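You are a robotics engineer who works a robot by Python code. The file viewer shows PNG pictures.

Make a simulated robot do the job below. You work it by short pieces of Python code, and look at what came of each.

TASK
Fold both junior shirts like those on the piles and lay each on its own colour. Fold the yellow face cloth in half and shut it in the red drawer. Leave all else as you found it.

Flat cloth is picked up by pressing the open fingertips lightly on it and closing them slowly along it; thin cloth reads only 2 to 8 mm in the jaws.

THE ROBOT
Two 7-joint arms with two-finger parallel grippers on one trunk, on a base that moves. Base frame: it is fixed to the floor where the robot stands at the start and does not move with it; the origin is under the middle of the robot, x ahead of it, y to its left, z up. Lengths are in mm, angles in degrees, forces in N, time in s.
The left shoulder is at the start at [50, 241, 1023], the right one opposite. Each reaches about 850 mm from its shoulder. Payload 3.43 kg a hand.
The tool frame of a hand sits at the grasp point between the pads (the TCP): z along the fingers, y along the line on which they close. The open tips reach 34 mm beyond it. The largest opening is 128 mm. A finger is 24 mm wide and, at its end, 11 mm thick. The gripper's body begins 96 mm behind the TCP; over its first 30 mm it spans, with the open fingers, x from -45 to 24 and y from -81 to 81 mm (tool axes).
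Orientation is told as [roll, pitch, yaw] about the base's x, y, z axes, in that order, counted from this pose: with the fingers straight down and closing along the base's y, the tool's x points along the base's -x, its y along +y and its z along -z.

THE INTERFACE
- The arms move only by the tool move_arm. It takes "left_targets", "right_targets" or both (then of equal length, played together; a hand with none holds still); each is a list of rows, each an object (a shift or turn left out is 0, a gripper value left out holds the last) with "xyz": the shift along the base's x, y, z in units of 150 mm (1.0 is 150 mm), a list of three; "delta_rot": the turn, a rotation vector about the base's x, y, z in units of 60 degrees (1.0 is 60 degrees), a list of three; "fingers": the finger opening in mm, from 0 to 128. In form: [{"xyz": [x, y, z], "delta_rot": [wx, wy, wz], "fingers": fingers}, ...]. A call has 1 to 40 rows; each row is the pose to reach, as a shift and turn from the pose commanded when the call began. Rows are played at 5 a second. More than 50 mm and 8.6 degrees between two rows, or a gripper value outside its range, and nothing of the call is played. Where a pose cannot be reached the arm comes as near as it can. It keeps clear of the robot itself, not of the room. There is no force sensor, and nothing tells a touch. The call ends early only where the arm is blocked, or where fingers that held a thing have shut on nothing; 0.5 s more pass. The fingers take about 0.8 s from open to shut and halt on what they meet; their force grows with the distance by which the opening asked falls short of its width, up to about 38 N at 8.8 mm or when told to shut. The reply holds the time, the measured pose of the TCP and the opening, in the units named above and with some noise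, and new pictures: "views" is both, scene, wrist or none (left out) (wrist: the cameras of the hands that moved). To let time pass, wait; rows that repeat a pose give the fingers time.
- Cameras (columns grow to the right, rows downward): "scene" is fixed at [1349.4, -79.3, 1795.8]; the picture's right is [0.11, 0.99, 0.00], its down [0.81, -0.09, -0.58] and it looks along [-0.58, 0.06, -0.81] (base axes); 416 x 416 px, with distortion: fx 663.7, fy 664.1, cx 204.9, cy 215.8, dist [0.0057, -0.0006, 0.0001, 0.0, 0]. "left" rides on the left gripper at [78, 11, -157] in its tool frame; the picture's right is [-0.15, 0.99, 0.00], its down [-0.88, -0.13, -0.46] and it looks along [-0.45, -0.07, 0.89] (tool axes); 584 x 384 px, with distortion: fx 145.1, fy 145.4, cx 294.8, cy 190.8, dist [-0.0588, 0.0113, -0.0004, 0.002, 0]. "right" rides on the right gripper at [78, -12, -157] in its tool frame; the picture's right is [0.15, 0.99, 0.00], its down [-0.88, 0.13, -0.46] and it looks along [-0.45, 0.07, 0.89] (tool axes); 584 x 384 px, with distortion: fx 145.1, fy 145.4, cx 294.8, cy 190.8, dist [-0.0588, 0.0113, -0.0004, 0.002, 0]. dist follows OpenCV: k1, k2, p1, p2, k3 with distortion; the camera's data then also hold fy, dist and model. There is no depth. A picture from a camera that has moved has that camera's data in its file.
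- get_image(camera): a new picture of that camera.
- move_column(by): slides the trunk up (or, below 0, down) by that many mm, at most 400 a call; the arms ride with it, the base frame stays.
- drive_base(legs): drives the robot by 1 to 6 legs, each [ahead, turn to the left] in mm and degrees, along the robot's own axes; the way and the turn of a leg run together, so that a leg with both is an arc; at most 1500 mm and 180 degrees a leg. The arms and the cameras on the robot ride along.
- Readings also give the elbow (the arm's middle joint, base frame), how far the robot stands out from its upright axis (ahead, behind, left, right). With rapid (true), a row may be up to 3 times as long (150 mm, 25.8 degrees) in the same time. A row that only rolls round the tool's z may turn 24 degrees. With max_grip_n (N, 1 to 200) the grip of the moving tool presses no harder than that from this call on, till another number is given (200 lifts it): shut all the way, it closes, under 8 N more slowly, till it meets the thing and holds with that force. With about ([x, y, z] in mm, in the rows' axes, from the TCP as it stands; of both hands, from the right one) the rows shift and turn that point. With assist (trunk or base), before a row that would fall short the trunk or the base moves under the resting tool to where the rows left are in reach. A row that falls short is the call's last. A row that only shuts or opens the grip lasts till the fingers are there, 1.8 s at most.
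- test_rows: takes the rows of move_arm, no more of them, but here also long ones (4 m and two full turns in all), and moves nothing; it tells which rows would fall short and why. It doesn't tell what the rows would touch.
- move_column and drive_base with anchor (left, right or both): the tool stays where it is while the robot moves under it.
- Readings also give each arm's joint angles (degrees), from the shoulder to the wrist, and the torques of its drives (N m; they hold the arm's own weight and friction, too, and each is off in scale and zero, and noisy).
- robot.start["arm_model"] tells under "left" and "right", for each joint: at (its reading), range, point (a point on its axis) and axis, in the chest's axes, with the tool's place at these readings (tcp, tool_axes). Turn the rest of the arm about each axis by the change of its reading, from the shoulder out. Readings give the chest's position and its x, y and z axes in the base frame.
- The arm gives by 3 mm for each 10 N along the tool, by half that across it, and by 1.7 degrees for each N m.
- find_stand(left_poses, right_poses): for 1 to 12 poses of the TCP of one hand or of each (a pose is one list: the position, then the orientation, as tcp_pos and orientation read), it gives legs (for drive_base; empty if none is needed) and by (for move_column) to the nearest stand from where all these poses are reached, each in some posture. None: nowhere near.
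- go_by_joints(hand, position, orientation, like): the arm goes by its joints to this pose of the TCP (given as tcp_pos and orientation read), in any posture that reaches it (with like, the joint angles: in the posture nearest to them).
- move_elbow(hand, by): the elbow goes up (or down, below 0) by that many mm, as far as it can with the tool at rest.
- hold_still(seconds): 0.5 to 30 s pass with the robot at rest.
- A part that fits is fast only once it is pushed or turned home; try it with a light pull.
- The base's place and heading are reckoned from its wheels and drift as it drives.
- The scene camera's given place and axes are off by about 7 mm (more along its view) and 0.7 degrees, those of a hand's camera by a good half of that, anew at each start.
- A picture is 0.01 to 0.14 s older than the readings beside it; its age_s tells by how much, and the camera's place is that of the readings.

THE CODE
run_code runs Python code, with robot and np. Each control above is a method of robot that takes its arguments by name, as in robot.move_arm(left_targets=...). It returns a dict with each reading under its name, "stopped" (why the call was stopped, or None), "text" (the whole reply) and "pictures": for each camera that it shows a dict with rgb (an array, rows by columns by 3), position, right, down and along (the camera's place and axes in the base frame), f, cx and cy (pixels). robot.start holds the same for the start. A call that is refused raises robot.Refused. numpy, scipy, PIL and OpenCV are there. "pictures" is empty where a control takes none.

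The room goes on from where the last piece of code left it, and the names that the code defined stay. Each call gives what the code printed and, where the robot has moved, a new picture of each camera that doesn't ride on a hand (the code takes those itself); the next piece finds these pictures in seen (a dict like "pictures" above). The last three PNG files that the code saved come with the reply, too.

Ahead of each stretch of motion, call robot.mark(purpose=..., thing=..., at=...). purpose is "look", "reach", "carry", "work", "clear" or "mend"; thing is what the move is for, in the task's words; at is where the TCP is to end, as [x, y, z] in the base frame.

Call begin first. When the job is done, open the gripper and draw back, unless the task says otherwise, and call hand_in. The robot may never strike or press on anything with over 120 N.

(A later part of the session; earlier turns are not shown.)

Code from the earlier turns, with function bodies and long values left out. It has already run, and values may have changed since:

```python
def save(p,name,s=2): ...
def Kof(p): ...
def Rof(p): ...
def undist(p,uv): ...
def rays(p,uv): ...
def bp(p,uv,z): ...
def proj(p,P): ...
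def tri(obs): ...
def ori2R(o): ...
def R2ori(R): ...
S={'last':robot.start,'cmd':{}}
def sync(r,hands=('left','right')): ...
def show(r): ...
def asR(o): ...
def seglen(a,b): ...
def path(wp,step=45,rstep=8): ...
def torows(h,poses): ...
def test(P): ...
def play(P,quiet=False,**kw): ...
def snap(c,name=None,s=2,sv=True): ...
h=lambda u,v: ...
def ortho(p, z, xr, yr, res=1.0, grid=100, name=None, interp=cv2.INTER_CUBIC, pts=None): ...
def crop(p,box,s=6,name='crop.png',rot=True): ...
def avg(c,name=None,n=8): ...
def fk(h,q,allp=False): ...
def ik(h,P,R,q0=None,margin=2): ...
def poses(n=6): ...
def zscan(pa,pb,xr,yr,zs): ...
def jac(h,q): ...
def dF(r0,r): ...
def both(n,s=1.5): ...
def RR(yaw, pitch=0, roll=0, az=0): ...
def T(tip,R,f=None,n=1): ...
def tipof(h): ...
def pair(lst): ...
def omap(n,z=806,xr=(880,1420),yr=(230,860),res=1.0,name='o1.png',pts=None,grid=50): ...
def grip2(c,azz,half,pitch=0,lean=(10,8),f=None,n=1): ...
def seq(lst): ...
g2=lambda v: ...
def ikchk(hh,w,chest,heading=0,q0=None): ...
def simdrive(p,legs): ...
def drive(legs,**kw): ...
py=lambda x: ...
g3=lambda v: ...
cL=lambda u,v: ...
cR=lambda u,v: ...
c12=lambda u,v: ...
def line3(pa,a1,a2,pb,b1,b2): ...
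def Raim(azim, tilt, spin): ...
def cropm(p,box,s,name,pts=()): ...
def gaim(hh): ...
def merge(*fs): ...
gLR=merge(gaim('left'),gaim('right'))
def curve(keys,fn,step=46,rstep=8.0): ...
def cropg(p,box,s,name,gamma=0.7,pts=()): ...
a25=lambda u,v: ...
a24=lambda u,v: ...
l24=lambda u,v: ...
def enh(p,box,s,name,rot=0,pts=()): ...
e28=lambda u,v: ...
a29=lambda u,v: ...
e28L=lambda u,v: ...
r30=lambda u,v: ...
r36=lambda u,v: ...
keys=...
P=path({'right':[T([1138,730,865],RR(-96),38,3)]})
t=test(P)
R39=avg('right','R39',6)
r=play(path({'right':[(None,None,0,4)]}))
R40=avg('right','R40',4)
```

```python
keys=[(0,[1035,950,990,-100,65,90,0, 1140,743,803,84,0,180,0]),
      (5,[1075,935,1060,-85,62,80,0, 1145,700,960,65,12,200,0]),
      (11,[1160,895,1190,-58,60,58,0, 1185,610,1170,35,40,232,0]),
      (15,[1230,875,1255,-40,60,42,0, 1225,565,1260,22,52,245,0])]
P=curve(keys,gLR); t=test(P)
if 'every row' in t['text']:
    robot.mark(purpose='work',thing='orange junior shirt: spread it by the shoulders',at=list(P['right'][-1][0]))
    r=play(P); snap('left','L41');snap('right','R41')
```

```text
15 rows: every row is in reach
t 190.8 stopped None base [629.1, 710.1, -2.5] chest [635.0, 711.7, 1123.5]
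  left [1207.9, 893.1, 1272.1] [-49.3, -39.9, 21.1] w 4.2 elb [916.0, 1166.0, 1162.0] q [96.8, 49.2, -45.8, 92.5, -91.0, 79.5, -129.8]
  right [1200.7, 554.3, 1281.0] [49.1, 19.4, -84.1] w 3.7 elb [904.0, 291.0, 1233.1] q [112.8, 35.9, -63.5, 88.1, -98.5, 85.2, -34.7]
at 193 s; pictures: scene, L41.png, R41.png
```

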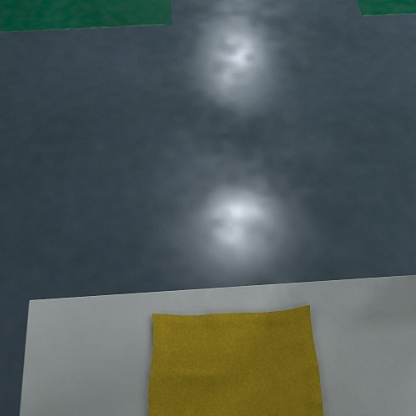

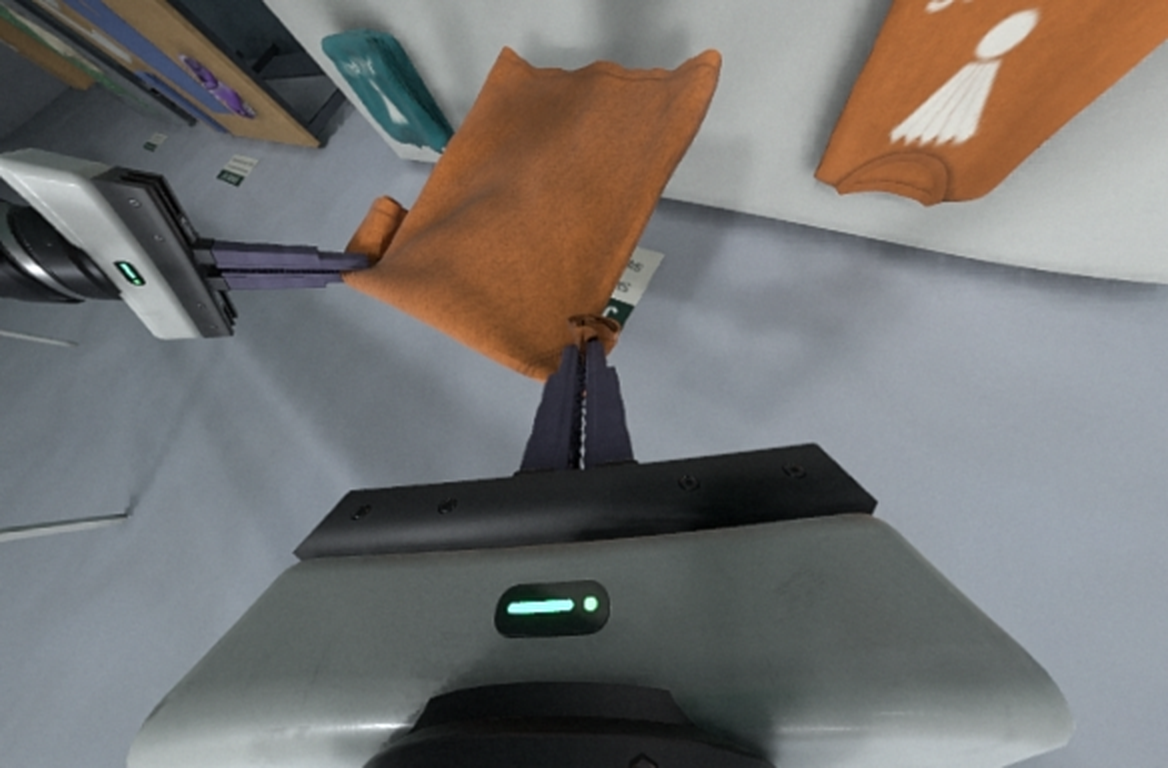

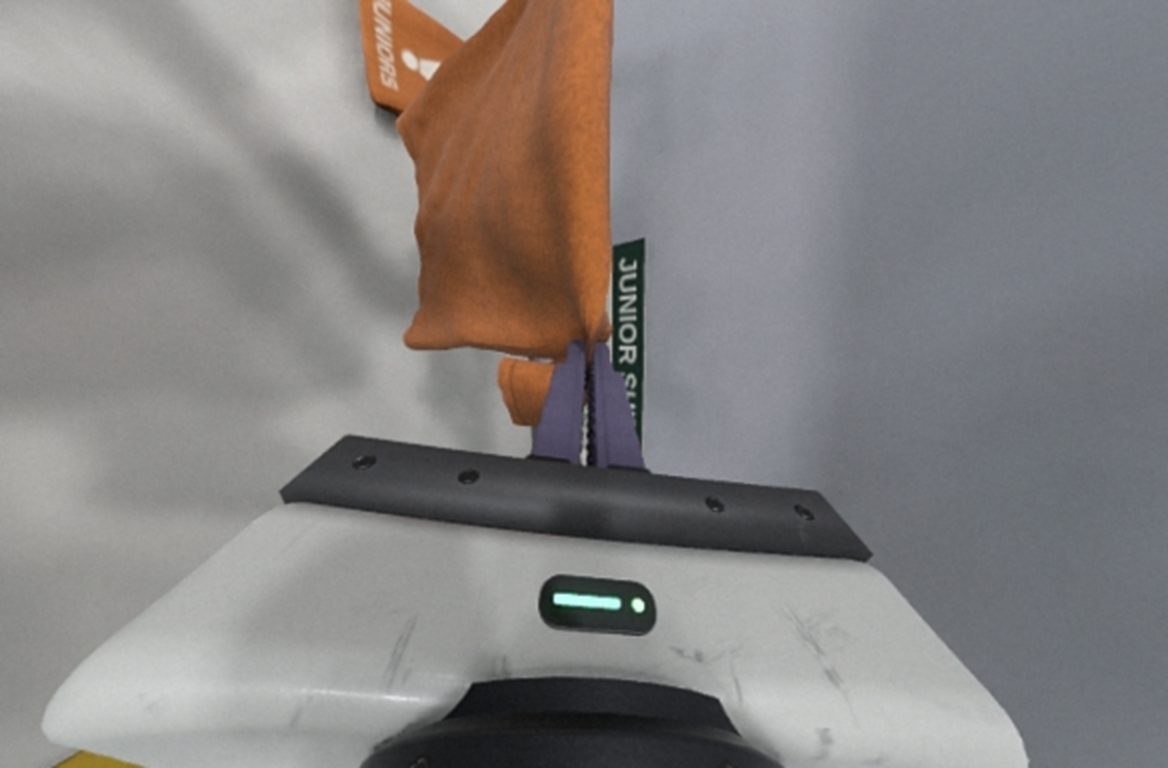

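```python
L41=avg('left','L41',8);R41=avg('right','R41',8)
print(tri([(L41,h(507,47)),(R41,h(407,343))]),tri([(L41,h(716,54)),(R41,h(398,122))]),tri([(L41,h(603,61)),(R41,h(415,232))]))
print(tri([(L41,h(385,197)),(R41,h(500,368))]))
cropg(L41,(160,10,380,210),5,'c1.png',0.9); cropg(R41,(180,0,340,230),5,'c2.png',0.8)
```

```text
(array([1198.1,  579. ,  941.7]), [array([0.7, 2. ]), array([-1.4,  0.2])]) (array([1211.3,  849.5,  971.3]), [array([-0.1,  1.2]), array([-0.7, -0. ])]) (array([1218.5,  724.5,  957.7]), [array([0.5, 3.5]), array([-2.2,  0.1])])
(array([1196.9,  556.4, 1183.9]), [array([0.3, 0.6]), array([-0.8,  0.2])])
at 194 s; pictures: c1.png, c2.png
```

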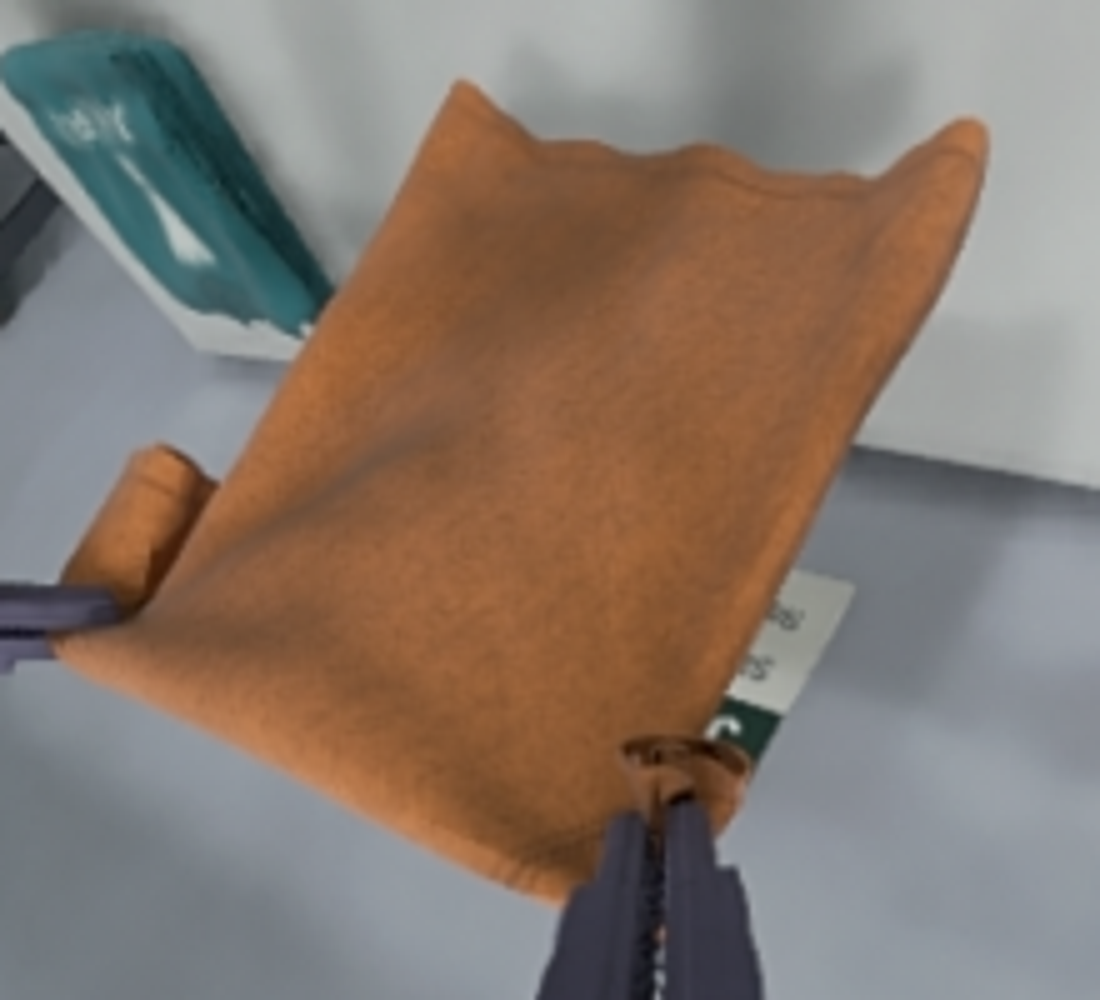

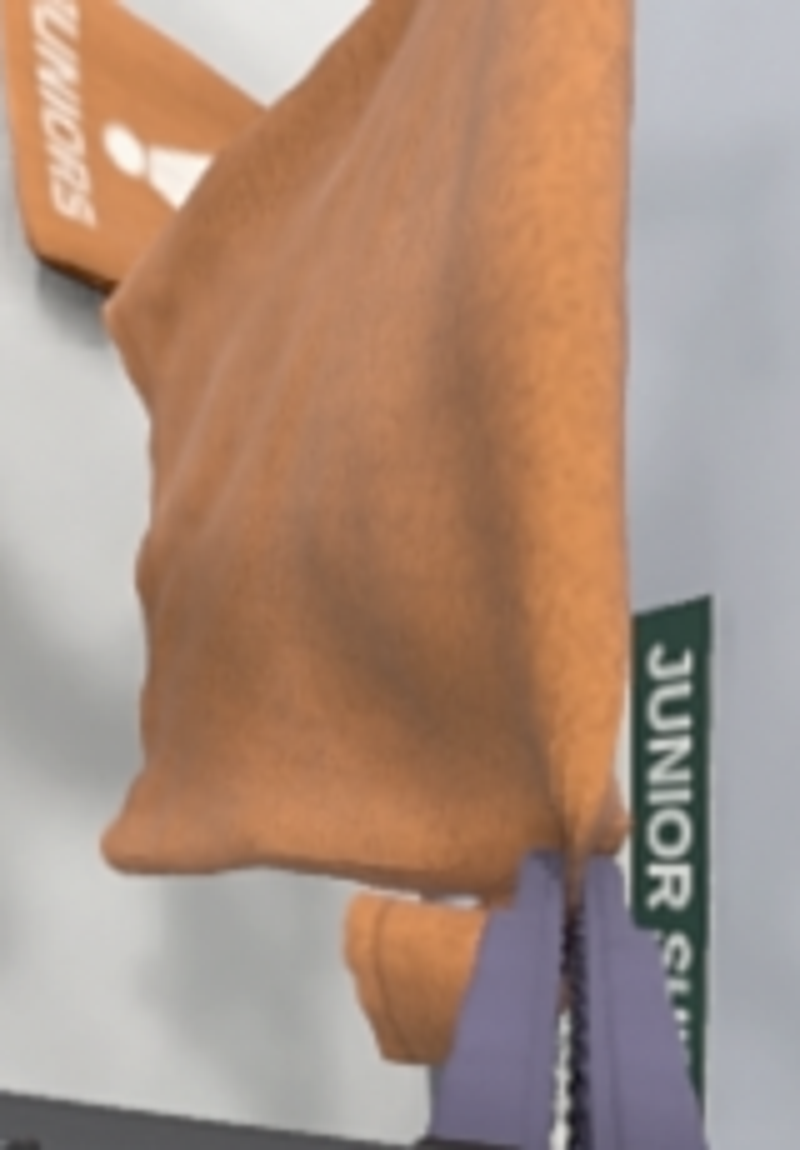

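```python
def kk(x,z,la,lt,ls,ra,rt,rs,f=0,yl=848,yr=538): return [x,yl,z,la,lt,ls,f, x,yr,z,ra,rt,rs,f]
keysA=[(0,[1230,875,1255,-40,60,42,0, 1225,565,1260,22,52,245,0]),
      (5,kk(1060,1200,-60,50,52,50,40,218,0,860,550)),
      (10,kk(935,1115,-75,42,62,70,32,198)),
      (14,kk(1010,1020,-72,36,60,68,26,200)),
      (17,kk(1100,962,-66,33,56,62,23,206))]
PA=curve(keysA,gLR)
tail=[kk(1150,950,-63,32,54,58,22,210),kk(1205,940,-60,32,52,55,22,213),kk(1175,905,-60,31,52,55,21,213),kk(1130,862,-60,30,52,55,20,213),kk(1090,826,-60,30,52,55,20,213),kk(1082,815,-60,30,52,55,20,213)]
PB={hh:PA[hh]+[list(gLR(np.array(v,float))[hh][:3]) for v in tail] for hh in PA}
t=test(PB)
if 'every row' in t['text']:
    robot.mark(purpose='work',thing='orange junior shirt: lay it out flat',at=list(PB['right'][-1][0]))
    r=play(PB,rapid=True); both('42')
```

```text
23 rows: every row is in reach
t 198.6 stopped None base [629.2, 710.1, -2.5] chest [634.8, 711.9, 1123.5]
  left [1072.8, 862.8, 844.3] [-24.3, -18.2, -4.1] w 4.0 elb [841.0, 1211.0, 1037.0] q [54.1, 62.4, -63.8, 123.0, -106.3, 63.3, -129.3]
  right [1074.4, 528.8, 847.5] [11.5, 16.6, -90.5] w 3.7 elb [851.0, 219.0, 1067.0] q [71.9, 54.6, -78.9, 116.1, -102.3, 71.2, -29.7]
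at 199 s; pictures: scene, both.png
```

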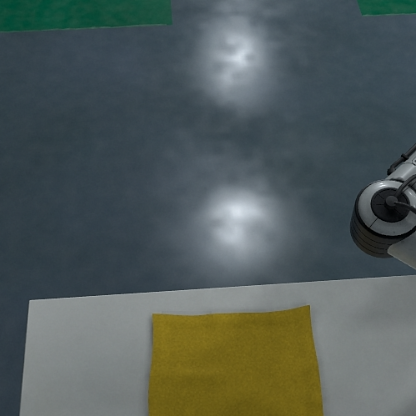

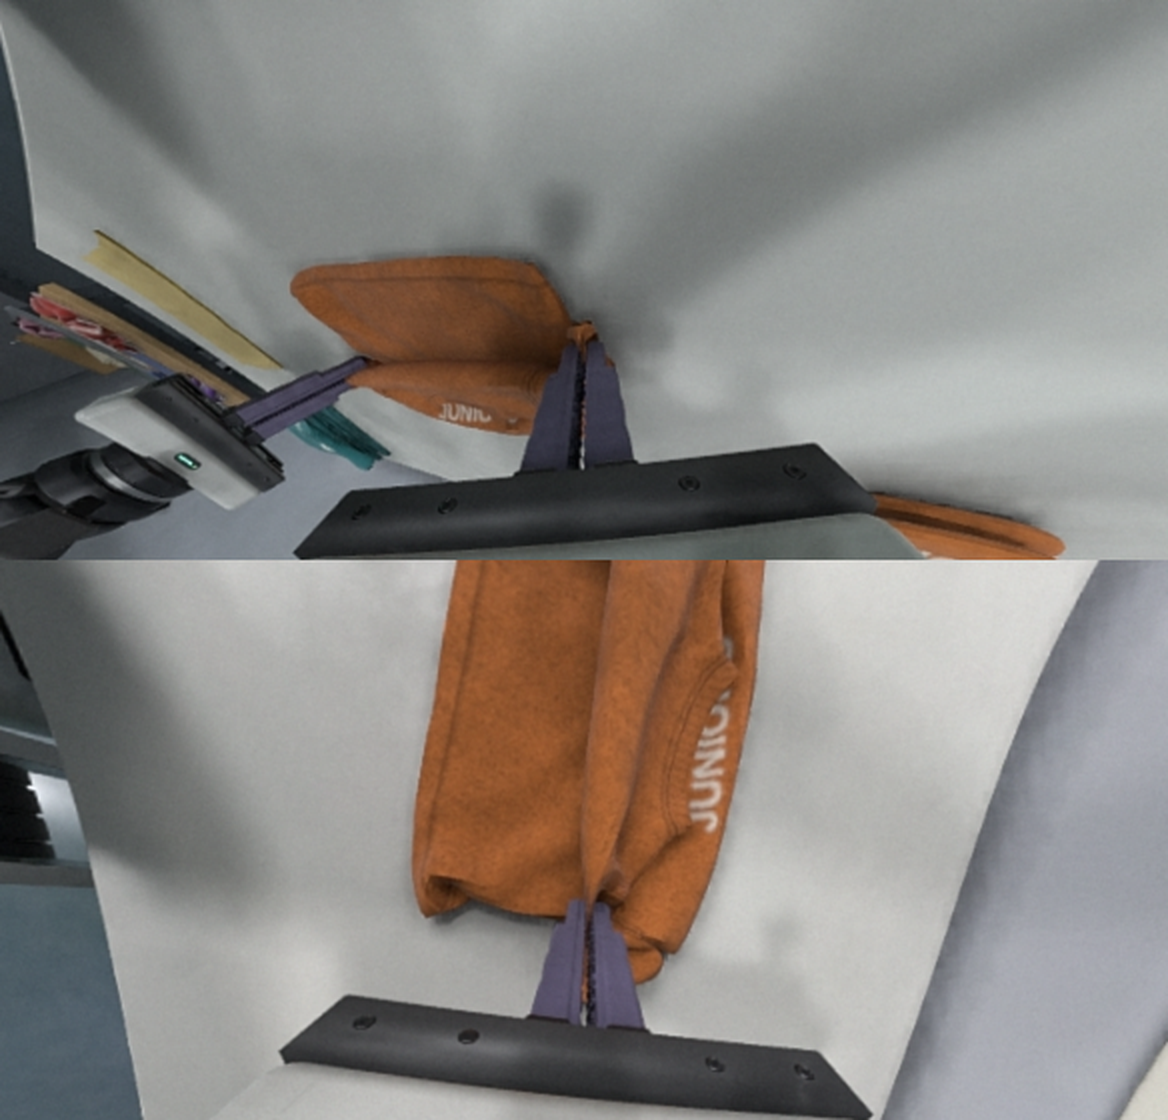

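```python
keys=[(0,kk(1082,815,-60,30,52,55,20,213)),
      (2,kk(1082,826,-60,30,52,55,20,213,36)),
      (5,kk(1070,890,-60,24,75,55,16,213,50,858,528)),
      (12,kk(1000,945,-60,0,148,55,0,212,50,870,520))]
P=curve(keys,gLR); t=test(P)
if 'every row' in t['text']:
    robot.mark(purpose='reach',thing='orange junior shirt: both hem corners',at=[995,820,836])
    r=play(P); both('43'); omap('43',z=810,xr=(880,1300),yr=(470,920),res=0.7)
```

```text
16 rows: every row is in reach
t 202.2 stopped None base [629.2, 710.1, -2.5] chest [634.9, 711.9, 1124.2]
  left [1000.1, 870.3, 978.9] [0.2, -0.2, 88.1] w 49.5 elb [930.0, 1153.1, 1147.0] q [94.6, 46.8, -76.6, 122.5, -78.0, 102.6, -12.1]
  right [999.6, 519.8, 978.4] [0.0, -0.2, -93.0] w 50.2 elb [892.0, 248.0, 1146.0] q [94.2, 46.3, -76.8, 119.6, -79.3, 102.8, -14.7]
at 202 s; pictures: scene, both.png, o1.png
```

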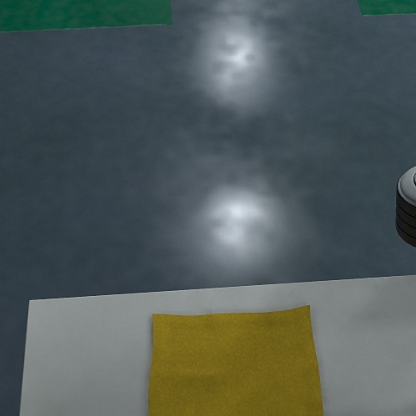

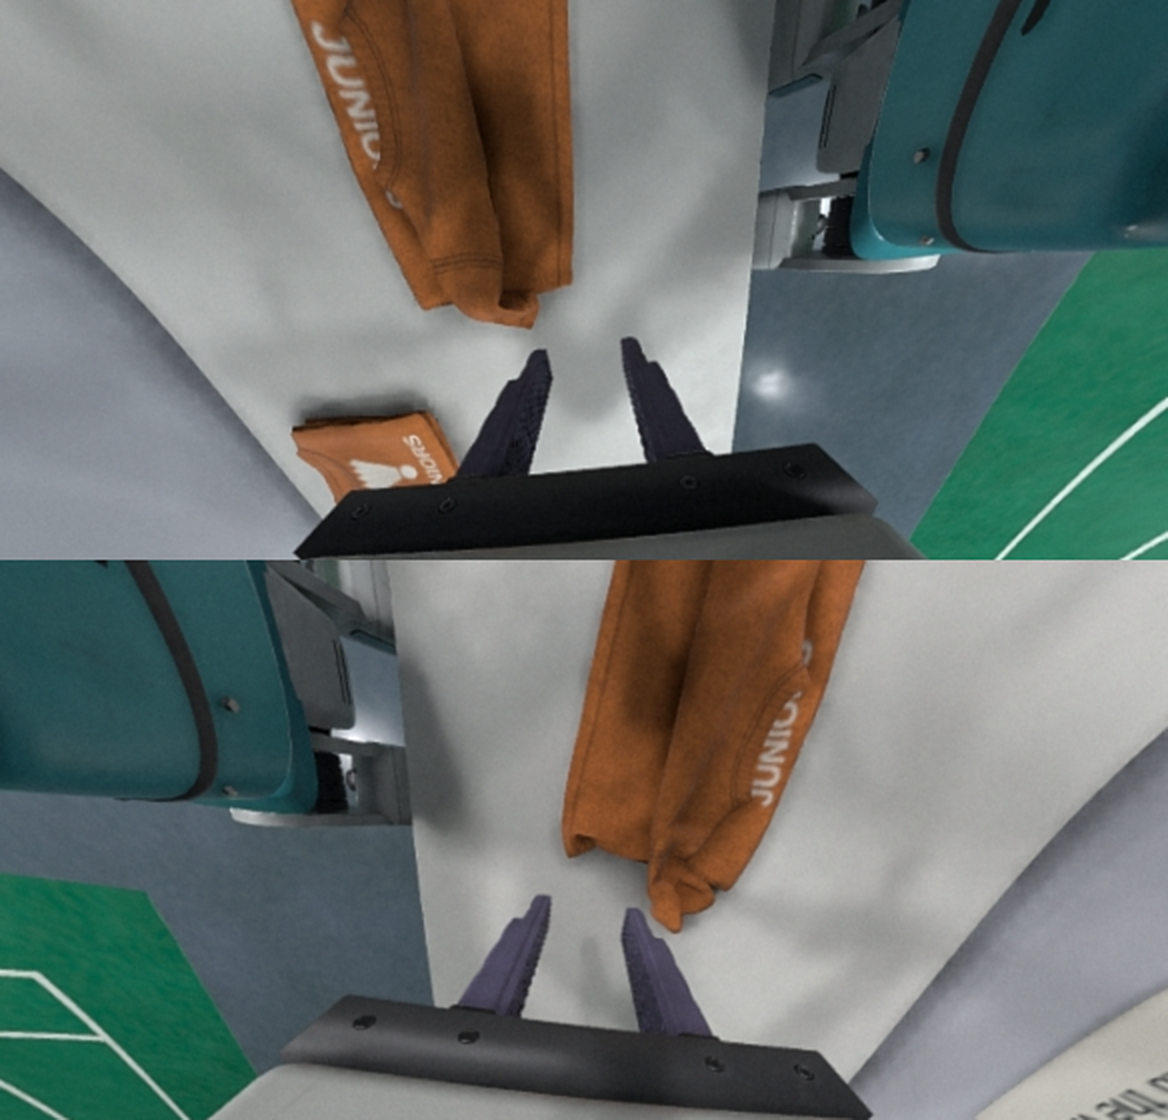

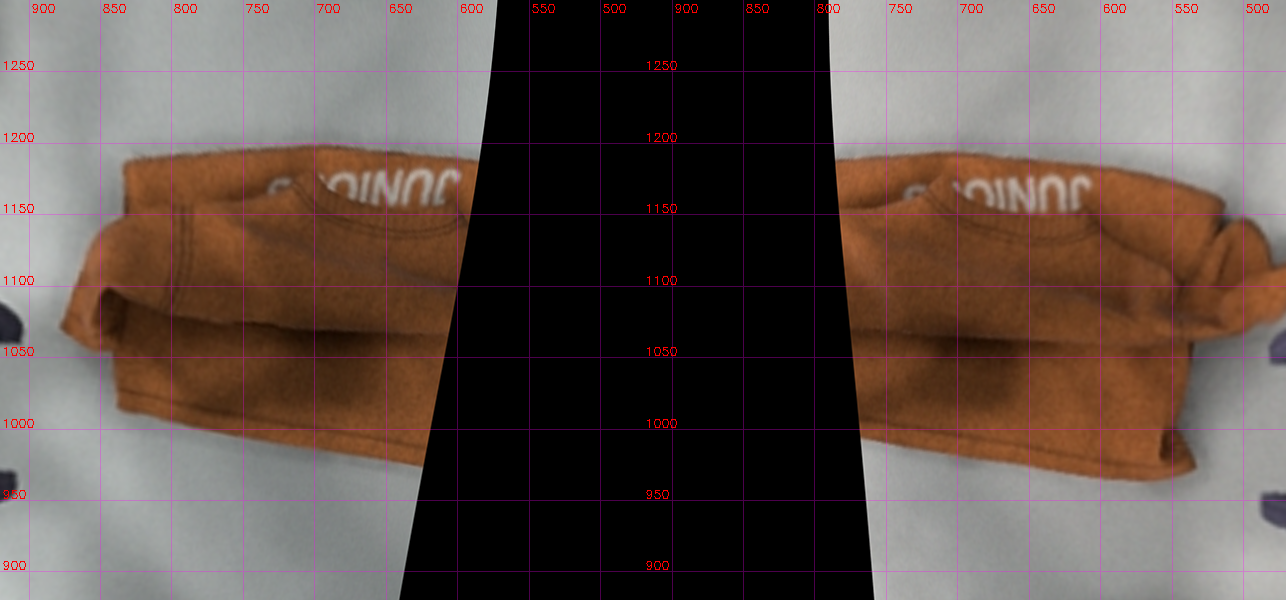

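```python
pl=np.array([1035,808,0.]);pr=np.array([994,568,0.])
P=path({'left':[T(pl+[0,0,860],RR(80),44,3),T(pl+[0,0,820],RR(80),44,1),T(pl+[0,0,800.8],RR(80),44,2)],
        'right':[T(pr+[0,0,860],RR(-97),44,3),T(pr+[0,0,820],RR(-97),44,1),T(pr+[0,0,800.8],RR(-97),44,2)]})
t=test(P)
if 'every row' in t['text']:
    r=play(P)
    robot.mark(purpose='work',thing='orange junior shirt: pinch the hem corners',at=list(P['left'][-1][0]))
    r=play(path({'left':[(None,None,0,5)],'right':[(None,None,0,5)]})); both('44')
```

```text
6 rows: every row is in reach
t 203.7 stopped None base [629.1, 710.1, -2.5] chest [634.0, 711.8, 1124.6]
  left [1035.3, 807.9, 837.3] [-0.1, 0.0, 80.0] w 43.6 elb [964.0, 1100.0, 1078.0] q [79.7, 34.9, -87.9, 112.4, -99.2, 89.6, -20.1]
  right [994.0, 568.1, 837.1] [0.1, 0.2, -97.0] w 44.0 elb [914.0, 277.0, 1077.0] q [79.0, 39.3, -88.2, 120.2, -100.0, 89.6, -4.7]
t 207.8 stopped None base [629.2, 710.1, -2.5] chest [634.4, 711.9, 1124.2]
  left [1035.6, 807.7, 837.4] [-0.1, 0.2, 79.8] w 4.4 elb [964.0, 1100.0, 1078.0] q [79.7, 35.0, -87.8, 112.4, -99.1, 89.6, -20.3]
  right [994.7, 568.1, 837.6] [0.4, 0.2, -96.9] w 4.4 elb [914.0, 277.0, 1077.0] q [79.1, 39.3, -88.1, 120.4, -100.2, 89.6, -4.6]
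at 208 s; pictures: scene, both.png
```

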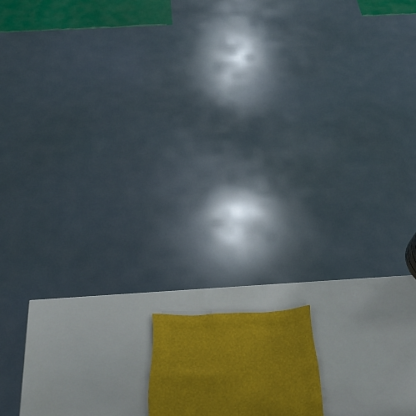

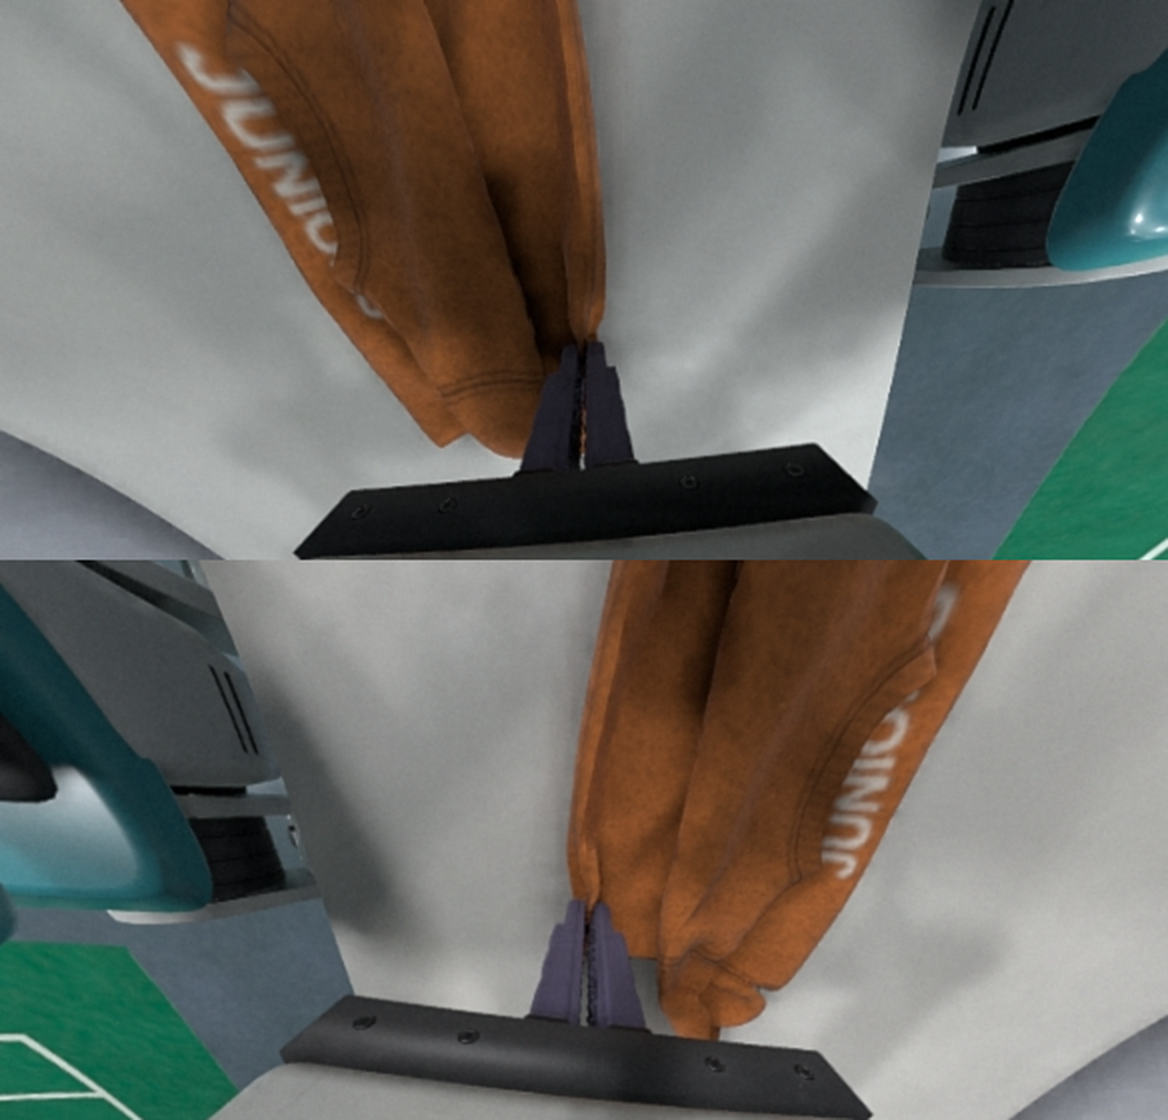

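```python
def ghem(v):
    cx,cy,cz,phi,half,aL,tL,aR,tR,f=v
    u=np.array([np.cos(np.radians(phi)),np.sin(np.radians(phi)),0]);c_=np.array([cx,cy,cz])
    return {'left':T(c_+half*u,Raim(aL,tL,phi-aL),f),'right':T(c_-half*u,Raim(aR,tR,phi-180-aR),f)}
up=[(0,[1014.5,688,801,80.3,121.7,-10,0,20,0,0]),
    (5,[1045,695,990,79,123,-10,8,20,8,0]),
    (11,[1075,730,1230,66,125,-10,32,25,30,0]),
    (22,[1085,872,1280,-2.6,126,-20,36,65,34,0])]
P=curve(up,ghem)
keep=dict(S['cmd']); S['cmd']={hh:list(P[hh][-1]) for hh in P}
dn=[(0,up[-1][1]),(2,[1085,865,1228,-2.6,126,-22,35,65,30,0]),(10,[1078,660,1025,-2.6,126,-38,32,70,20,0]),(17,[1070,470,840,-2.6,126,-45,34,80,10,0]),(19,[1068,425,814,-2.6,126,-46,36,85,10,0])]
P2=curve(dn,ghem); S['cmd']=keep
t=test({hh:P[hh]+P2[hh] for hh in P})
if 'every row' in t['text']:
    robot.mark(purpose='work',thing='orange junior shirt: lift it by the hem and turn it',at=list(P['left'][-1][0]))
    r=play(P); snap('left','L45');snap('right','R45')
```

```text
42 rows: left hand would fall short: row 40 (row 40: the arm would meet the robot's body; short by 20.0 mm and 1.0 degrees; no clear posture reaches the last pose from here; it does with the tool turned by [-14.0, -1.0, -6.0] degrees about the base axes; with assist the robot looks for a place from which the rows are in reach)
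at 208 s; pictures: scene
```

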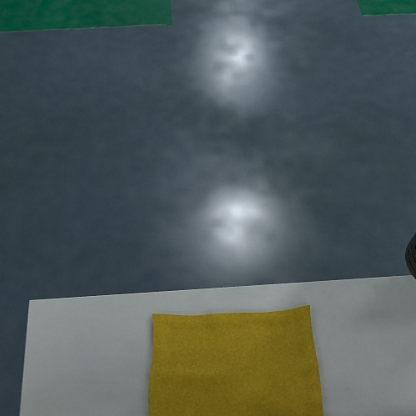

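```python
up[-1]=(22,[1085,888,1280,-2.6,126,-20,36,65,34,0])
P=curve(up,ghem)
keep=dict(S['cmd']); S['cmd']={hh:list(P[hh][-1]) for hh in P}
dn=[(0,up[-1][1]),(2,[1085,882,1228,-2.6,126,-22,35,65,30,0]),(10,[1078,680,1025,-2.6,126,-42,35,70,20,0]),(17,[1070,495,842,-2.6,126,-54,40,80,10,0]),(19,[1068,452,817,-2.6,126,-56,42,85,10,0])]
P2=curve(dn,ghem); S['cmd']=keep
t=test({hh:P[hh]+P2[hh] for hh in P})
if 'every row' in t['text']:
    robot.mark(purpose='work',thing='orange junior shirt: lift it by the hem and turn it',at=list(P['left'][-1][0]))
    r=play(P); snap('left','L45');snap('right','R45')
```

```text
42 rows: every row is in reach
t 212.9 stopped None base [629.2, 710.1, -2.5] chest [635.0, 711.8, 1124.3]
  left [1191.9, 888.9, 1307.5] [-12.5, -34.3, 1.1] w 4.0 elb [912.0, 1097.0, 1292.0] q [127.5, 33.8, -75.5, 69.9, -85.0, 99.4, -139.2]
  right [950.8, 876.2, 1308.4] [-32.2, 12.2, 173.8] w 4.2 elb [864.0, 488.0, 1370.0] q [141.6, -1.6, -75.7, 69.3, -53.2, 81.4, 87.2]
at 215 s; pictures: scene, L45.png, R45.png
```

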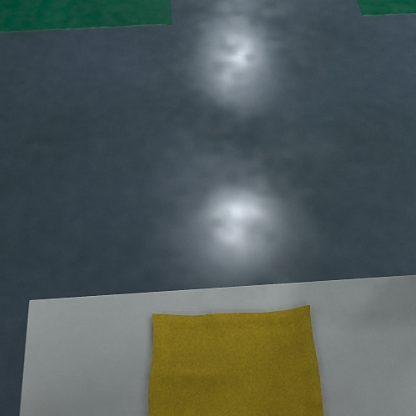

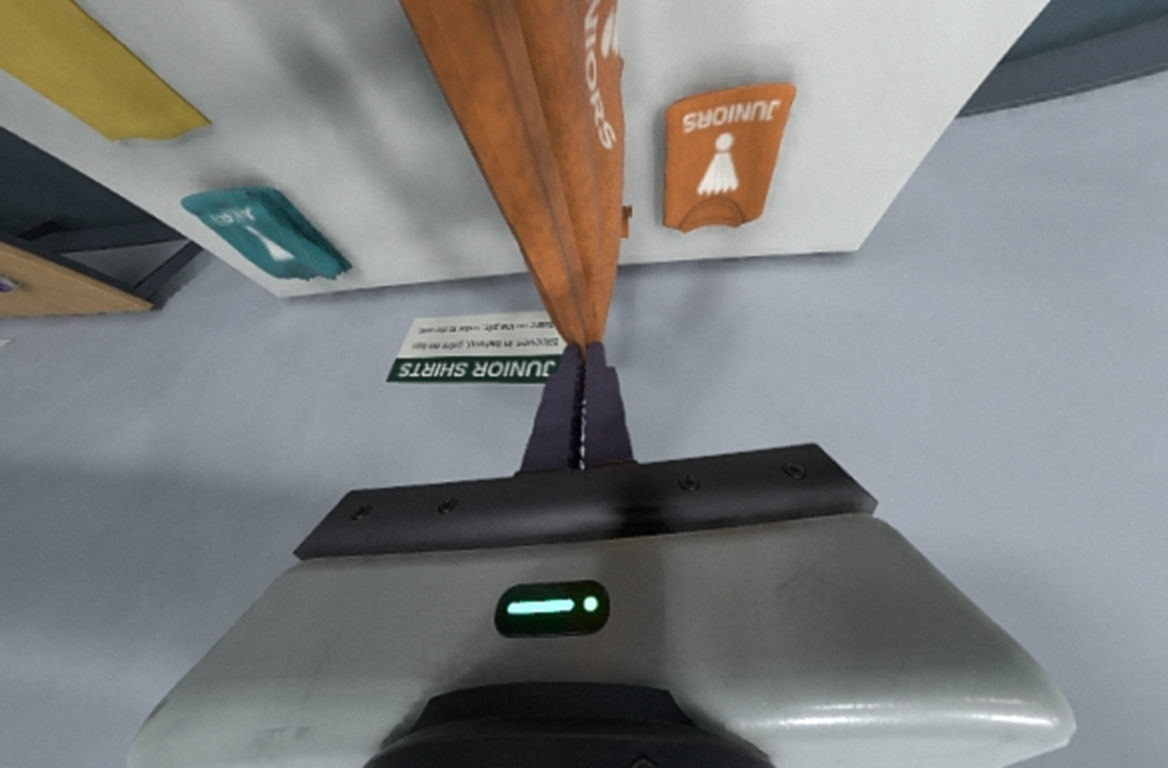

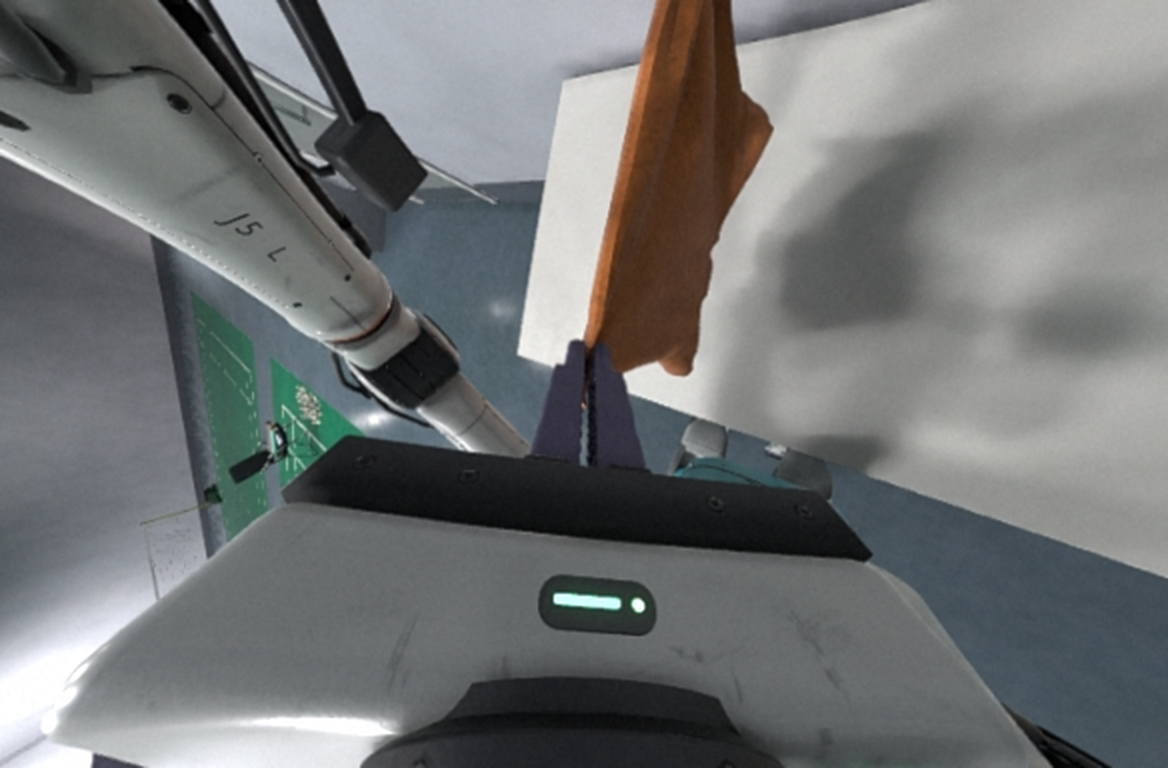

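```python
P2=curve(dn,ghem); t=test(P2)
if 'every row' in t['text']:
    robot.mark(purpose='work',thing='orange junior shirt: lay it flat, print up',at=list(P2['left'][-1][0]))
    r=play(P2); snap('left','L46');snap('right','R46'); omap('46',z=810,xr=(800,1400),yr=(380,980),res=1.0)
```

```text
19 rows: every row is in reach
t 220.7 stopped None base [629.2, 710.1, -2.5] chest [634.9, 712.0, 1123.4]
  left [1180.5, 464.7, 843.1] [-35.6, -23.8, 5.0] w 4.0 elb [991.0, 874.0, 1063.0] q [78.9, -8.1, -94.9, 62.3, -116.3, 43.1, -99.9]
  right [940.8, 451.2, 850.4] [-10.5, 0.4, 177.5] w 4.2 elb [762.0, 171.0, 1142.0] q [105.7, 74.1, -116.6, 134.5, -89.9, 69.6, 58.5]
at 221 s; pictures: scene, L46.png, R46.png, o1.png
```

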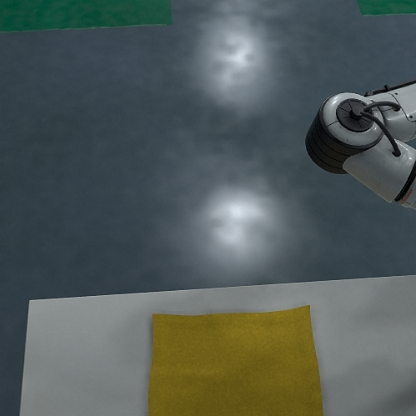

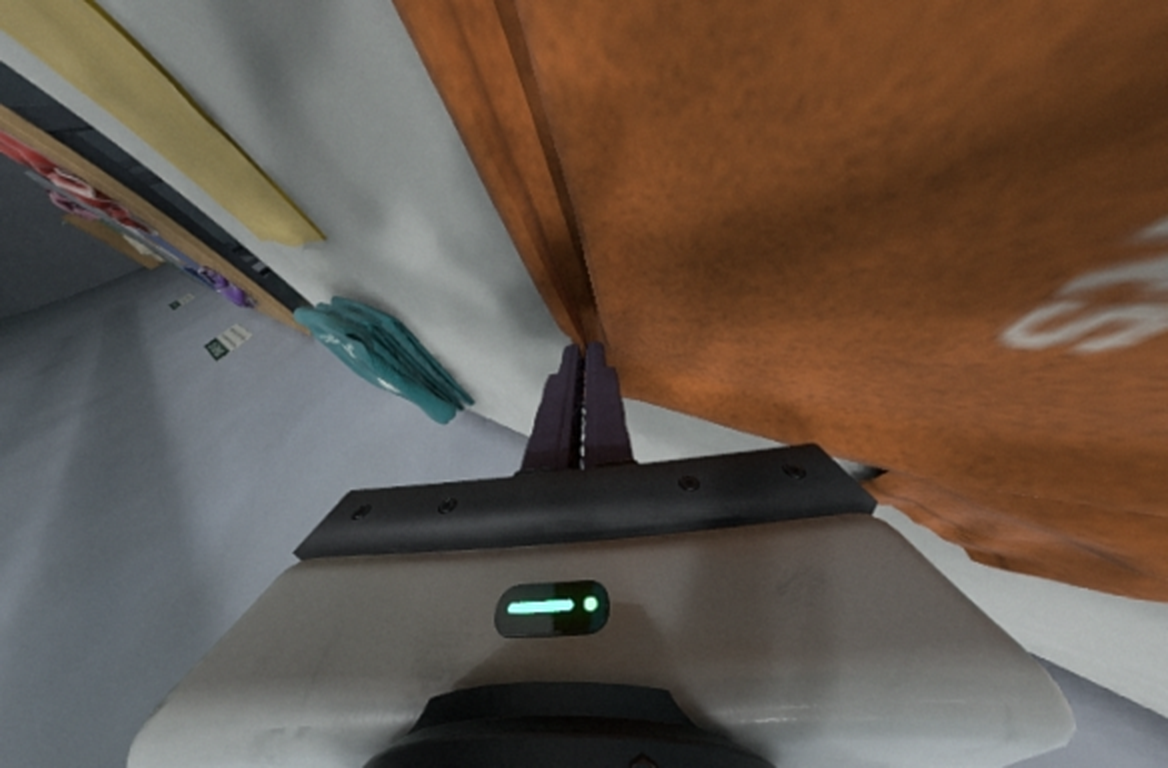

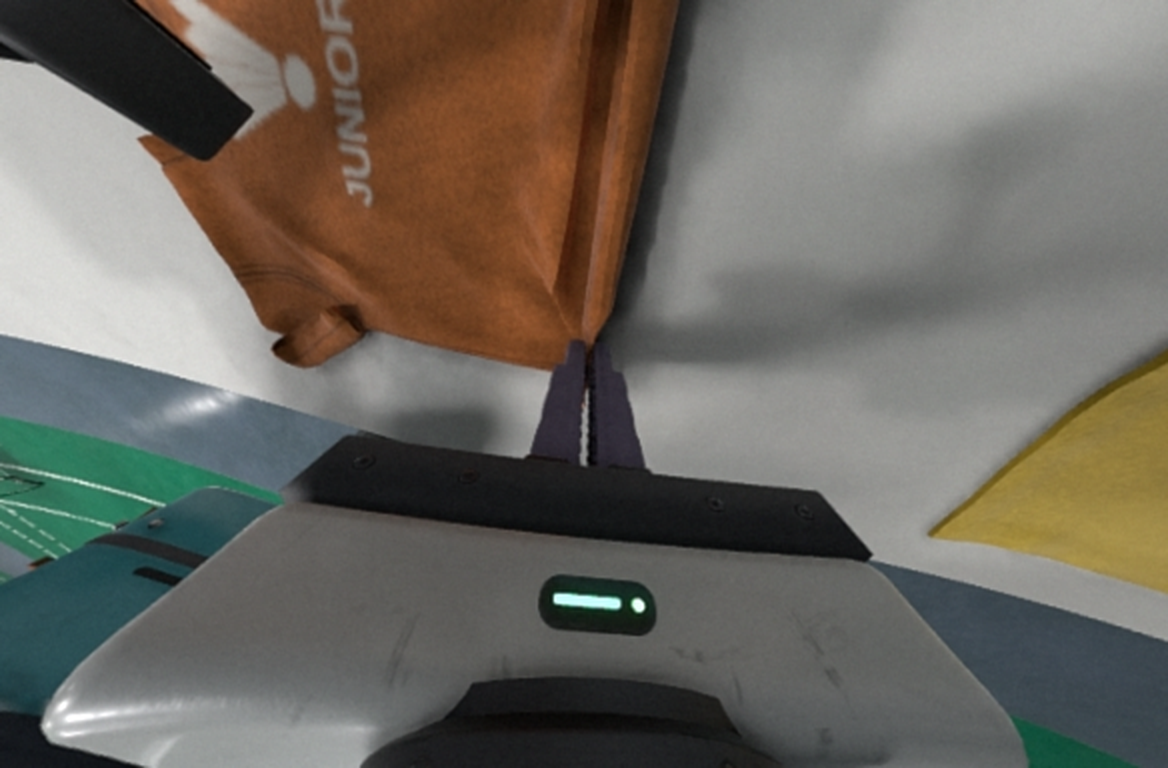

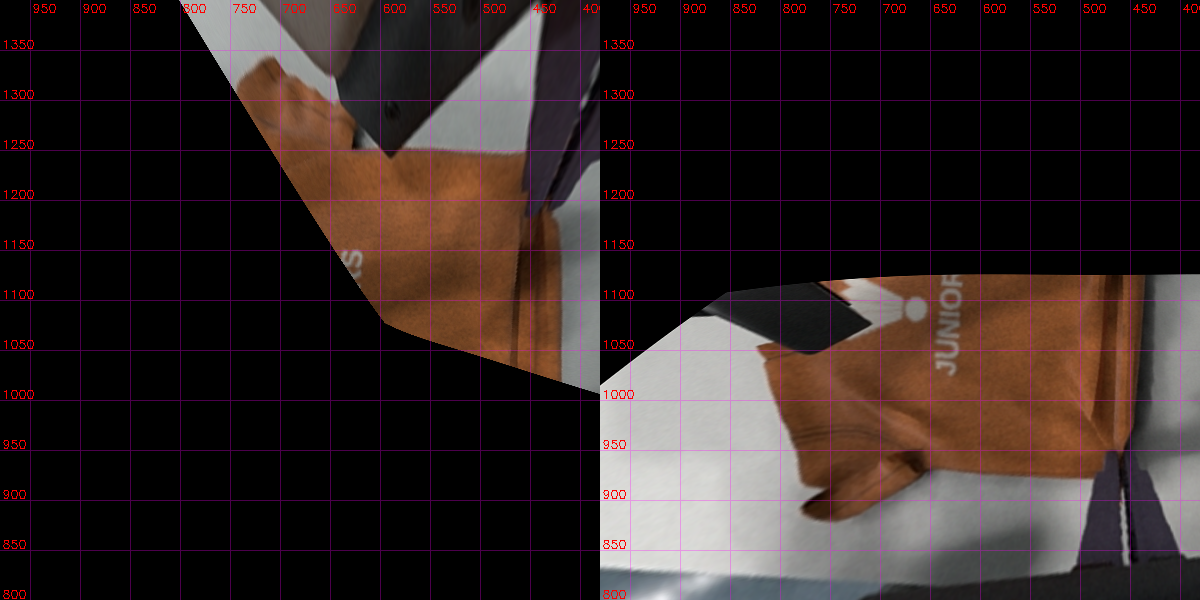

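```python
l0=tipof('left');r0_=tipof('right')
keys=[(0,[*l0,-56,42,53.4,0, *r0_,85,10,-267.6,0]),
      (3,[l0[0],l0[1]-8,826,-56,42,53.4,50, r0_[0],r0_[1]-8,822,85,10,-267.6,50]),
      (6,[l0[0]-10,l0[1]-20,880,-56,42,56,56, r0_[0]+5,r0_[1]-28,880,85,8,-262,56]),
      (10,[1130,600,945,-56,22,95,56, 985,420,935,85,3,-222,56]),
      (16,[1030,800,950,-56,0,143,56, 1005,430,950,85,0,-178,56])]
P=curve(keys,gLR); t=test(P)
if 'every row' in t['text']:
    robot.mark(purpose='clear',thing='orange junior shirt',at=list(P['left'][-1][0]))
    r=play(P); both('47'); omap('47',z=807,xr=(820,1400),yr=(370,880),res=0.8)
```

```text
19 rows: every row is in reach
t 225.0 stopped None base [629.2, 710.1, -2.5] chest [634.9, 711.7, 1123.8]
  left [1030.4, 800.5, 984.1] [0.1, 0.2, 86.8] w 55.9 elb [969.0, 1091.0, 1166.0] q [98.4, 33.0, -81.5, 110.9, -78.6, 99.4, -11.3]
  right [1005.4, 429.5, 984.0] [-0.1, 0.1, -93.1] w 55.7 elb [813.0, 200.0, 1196.0] q [117.2, 61.2, -103.1, 118.3, -73.4, 93.5, -33.3]
at 225 s; pictures: scene, both.png, o1.png
```

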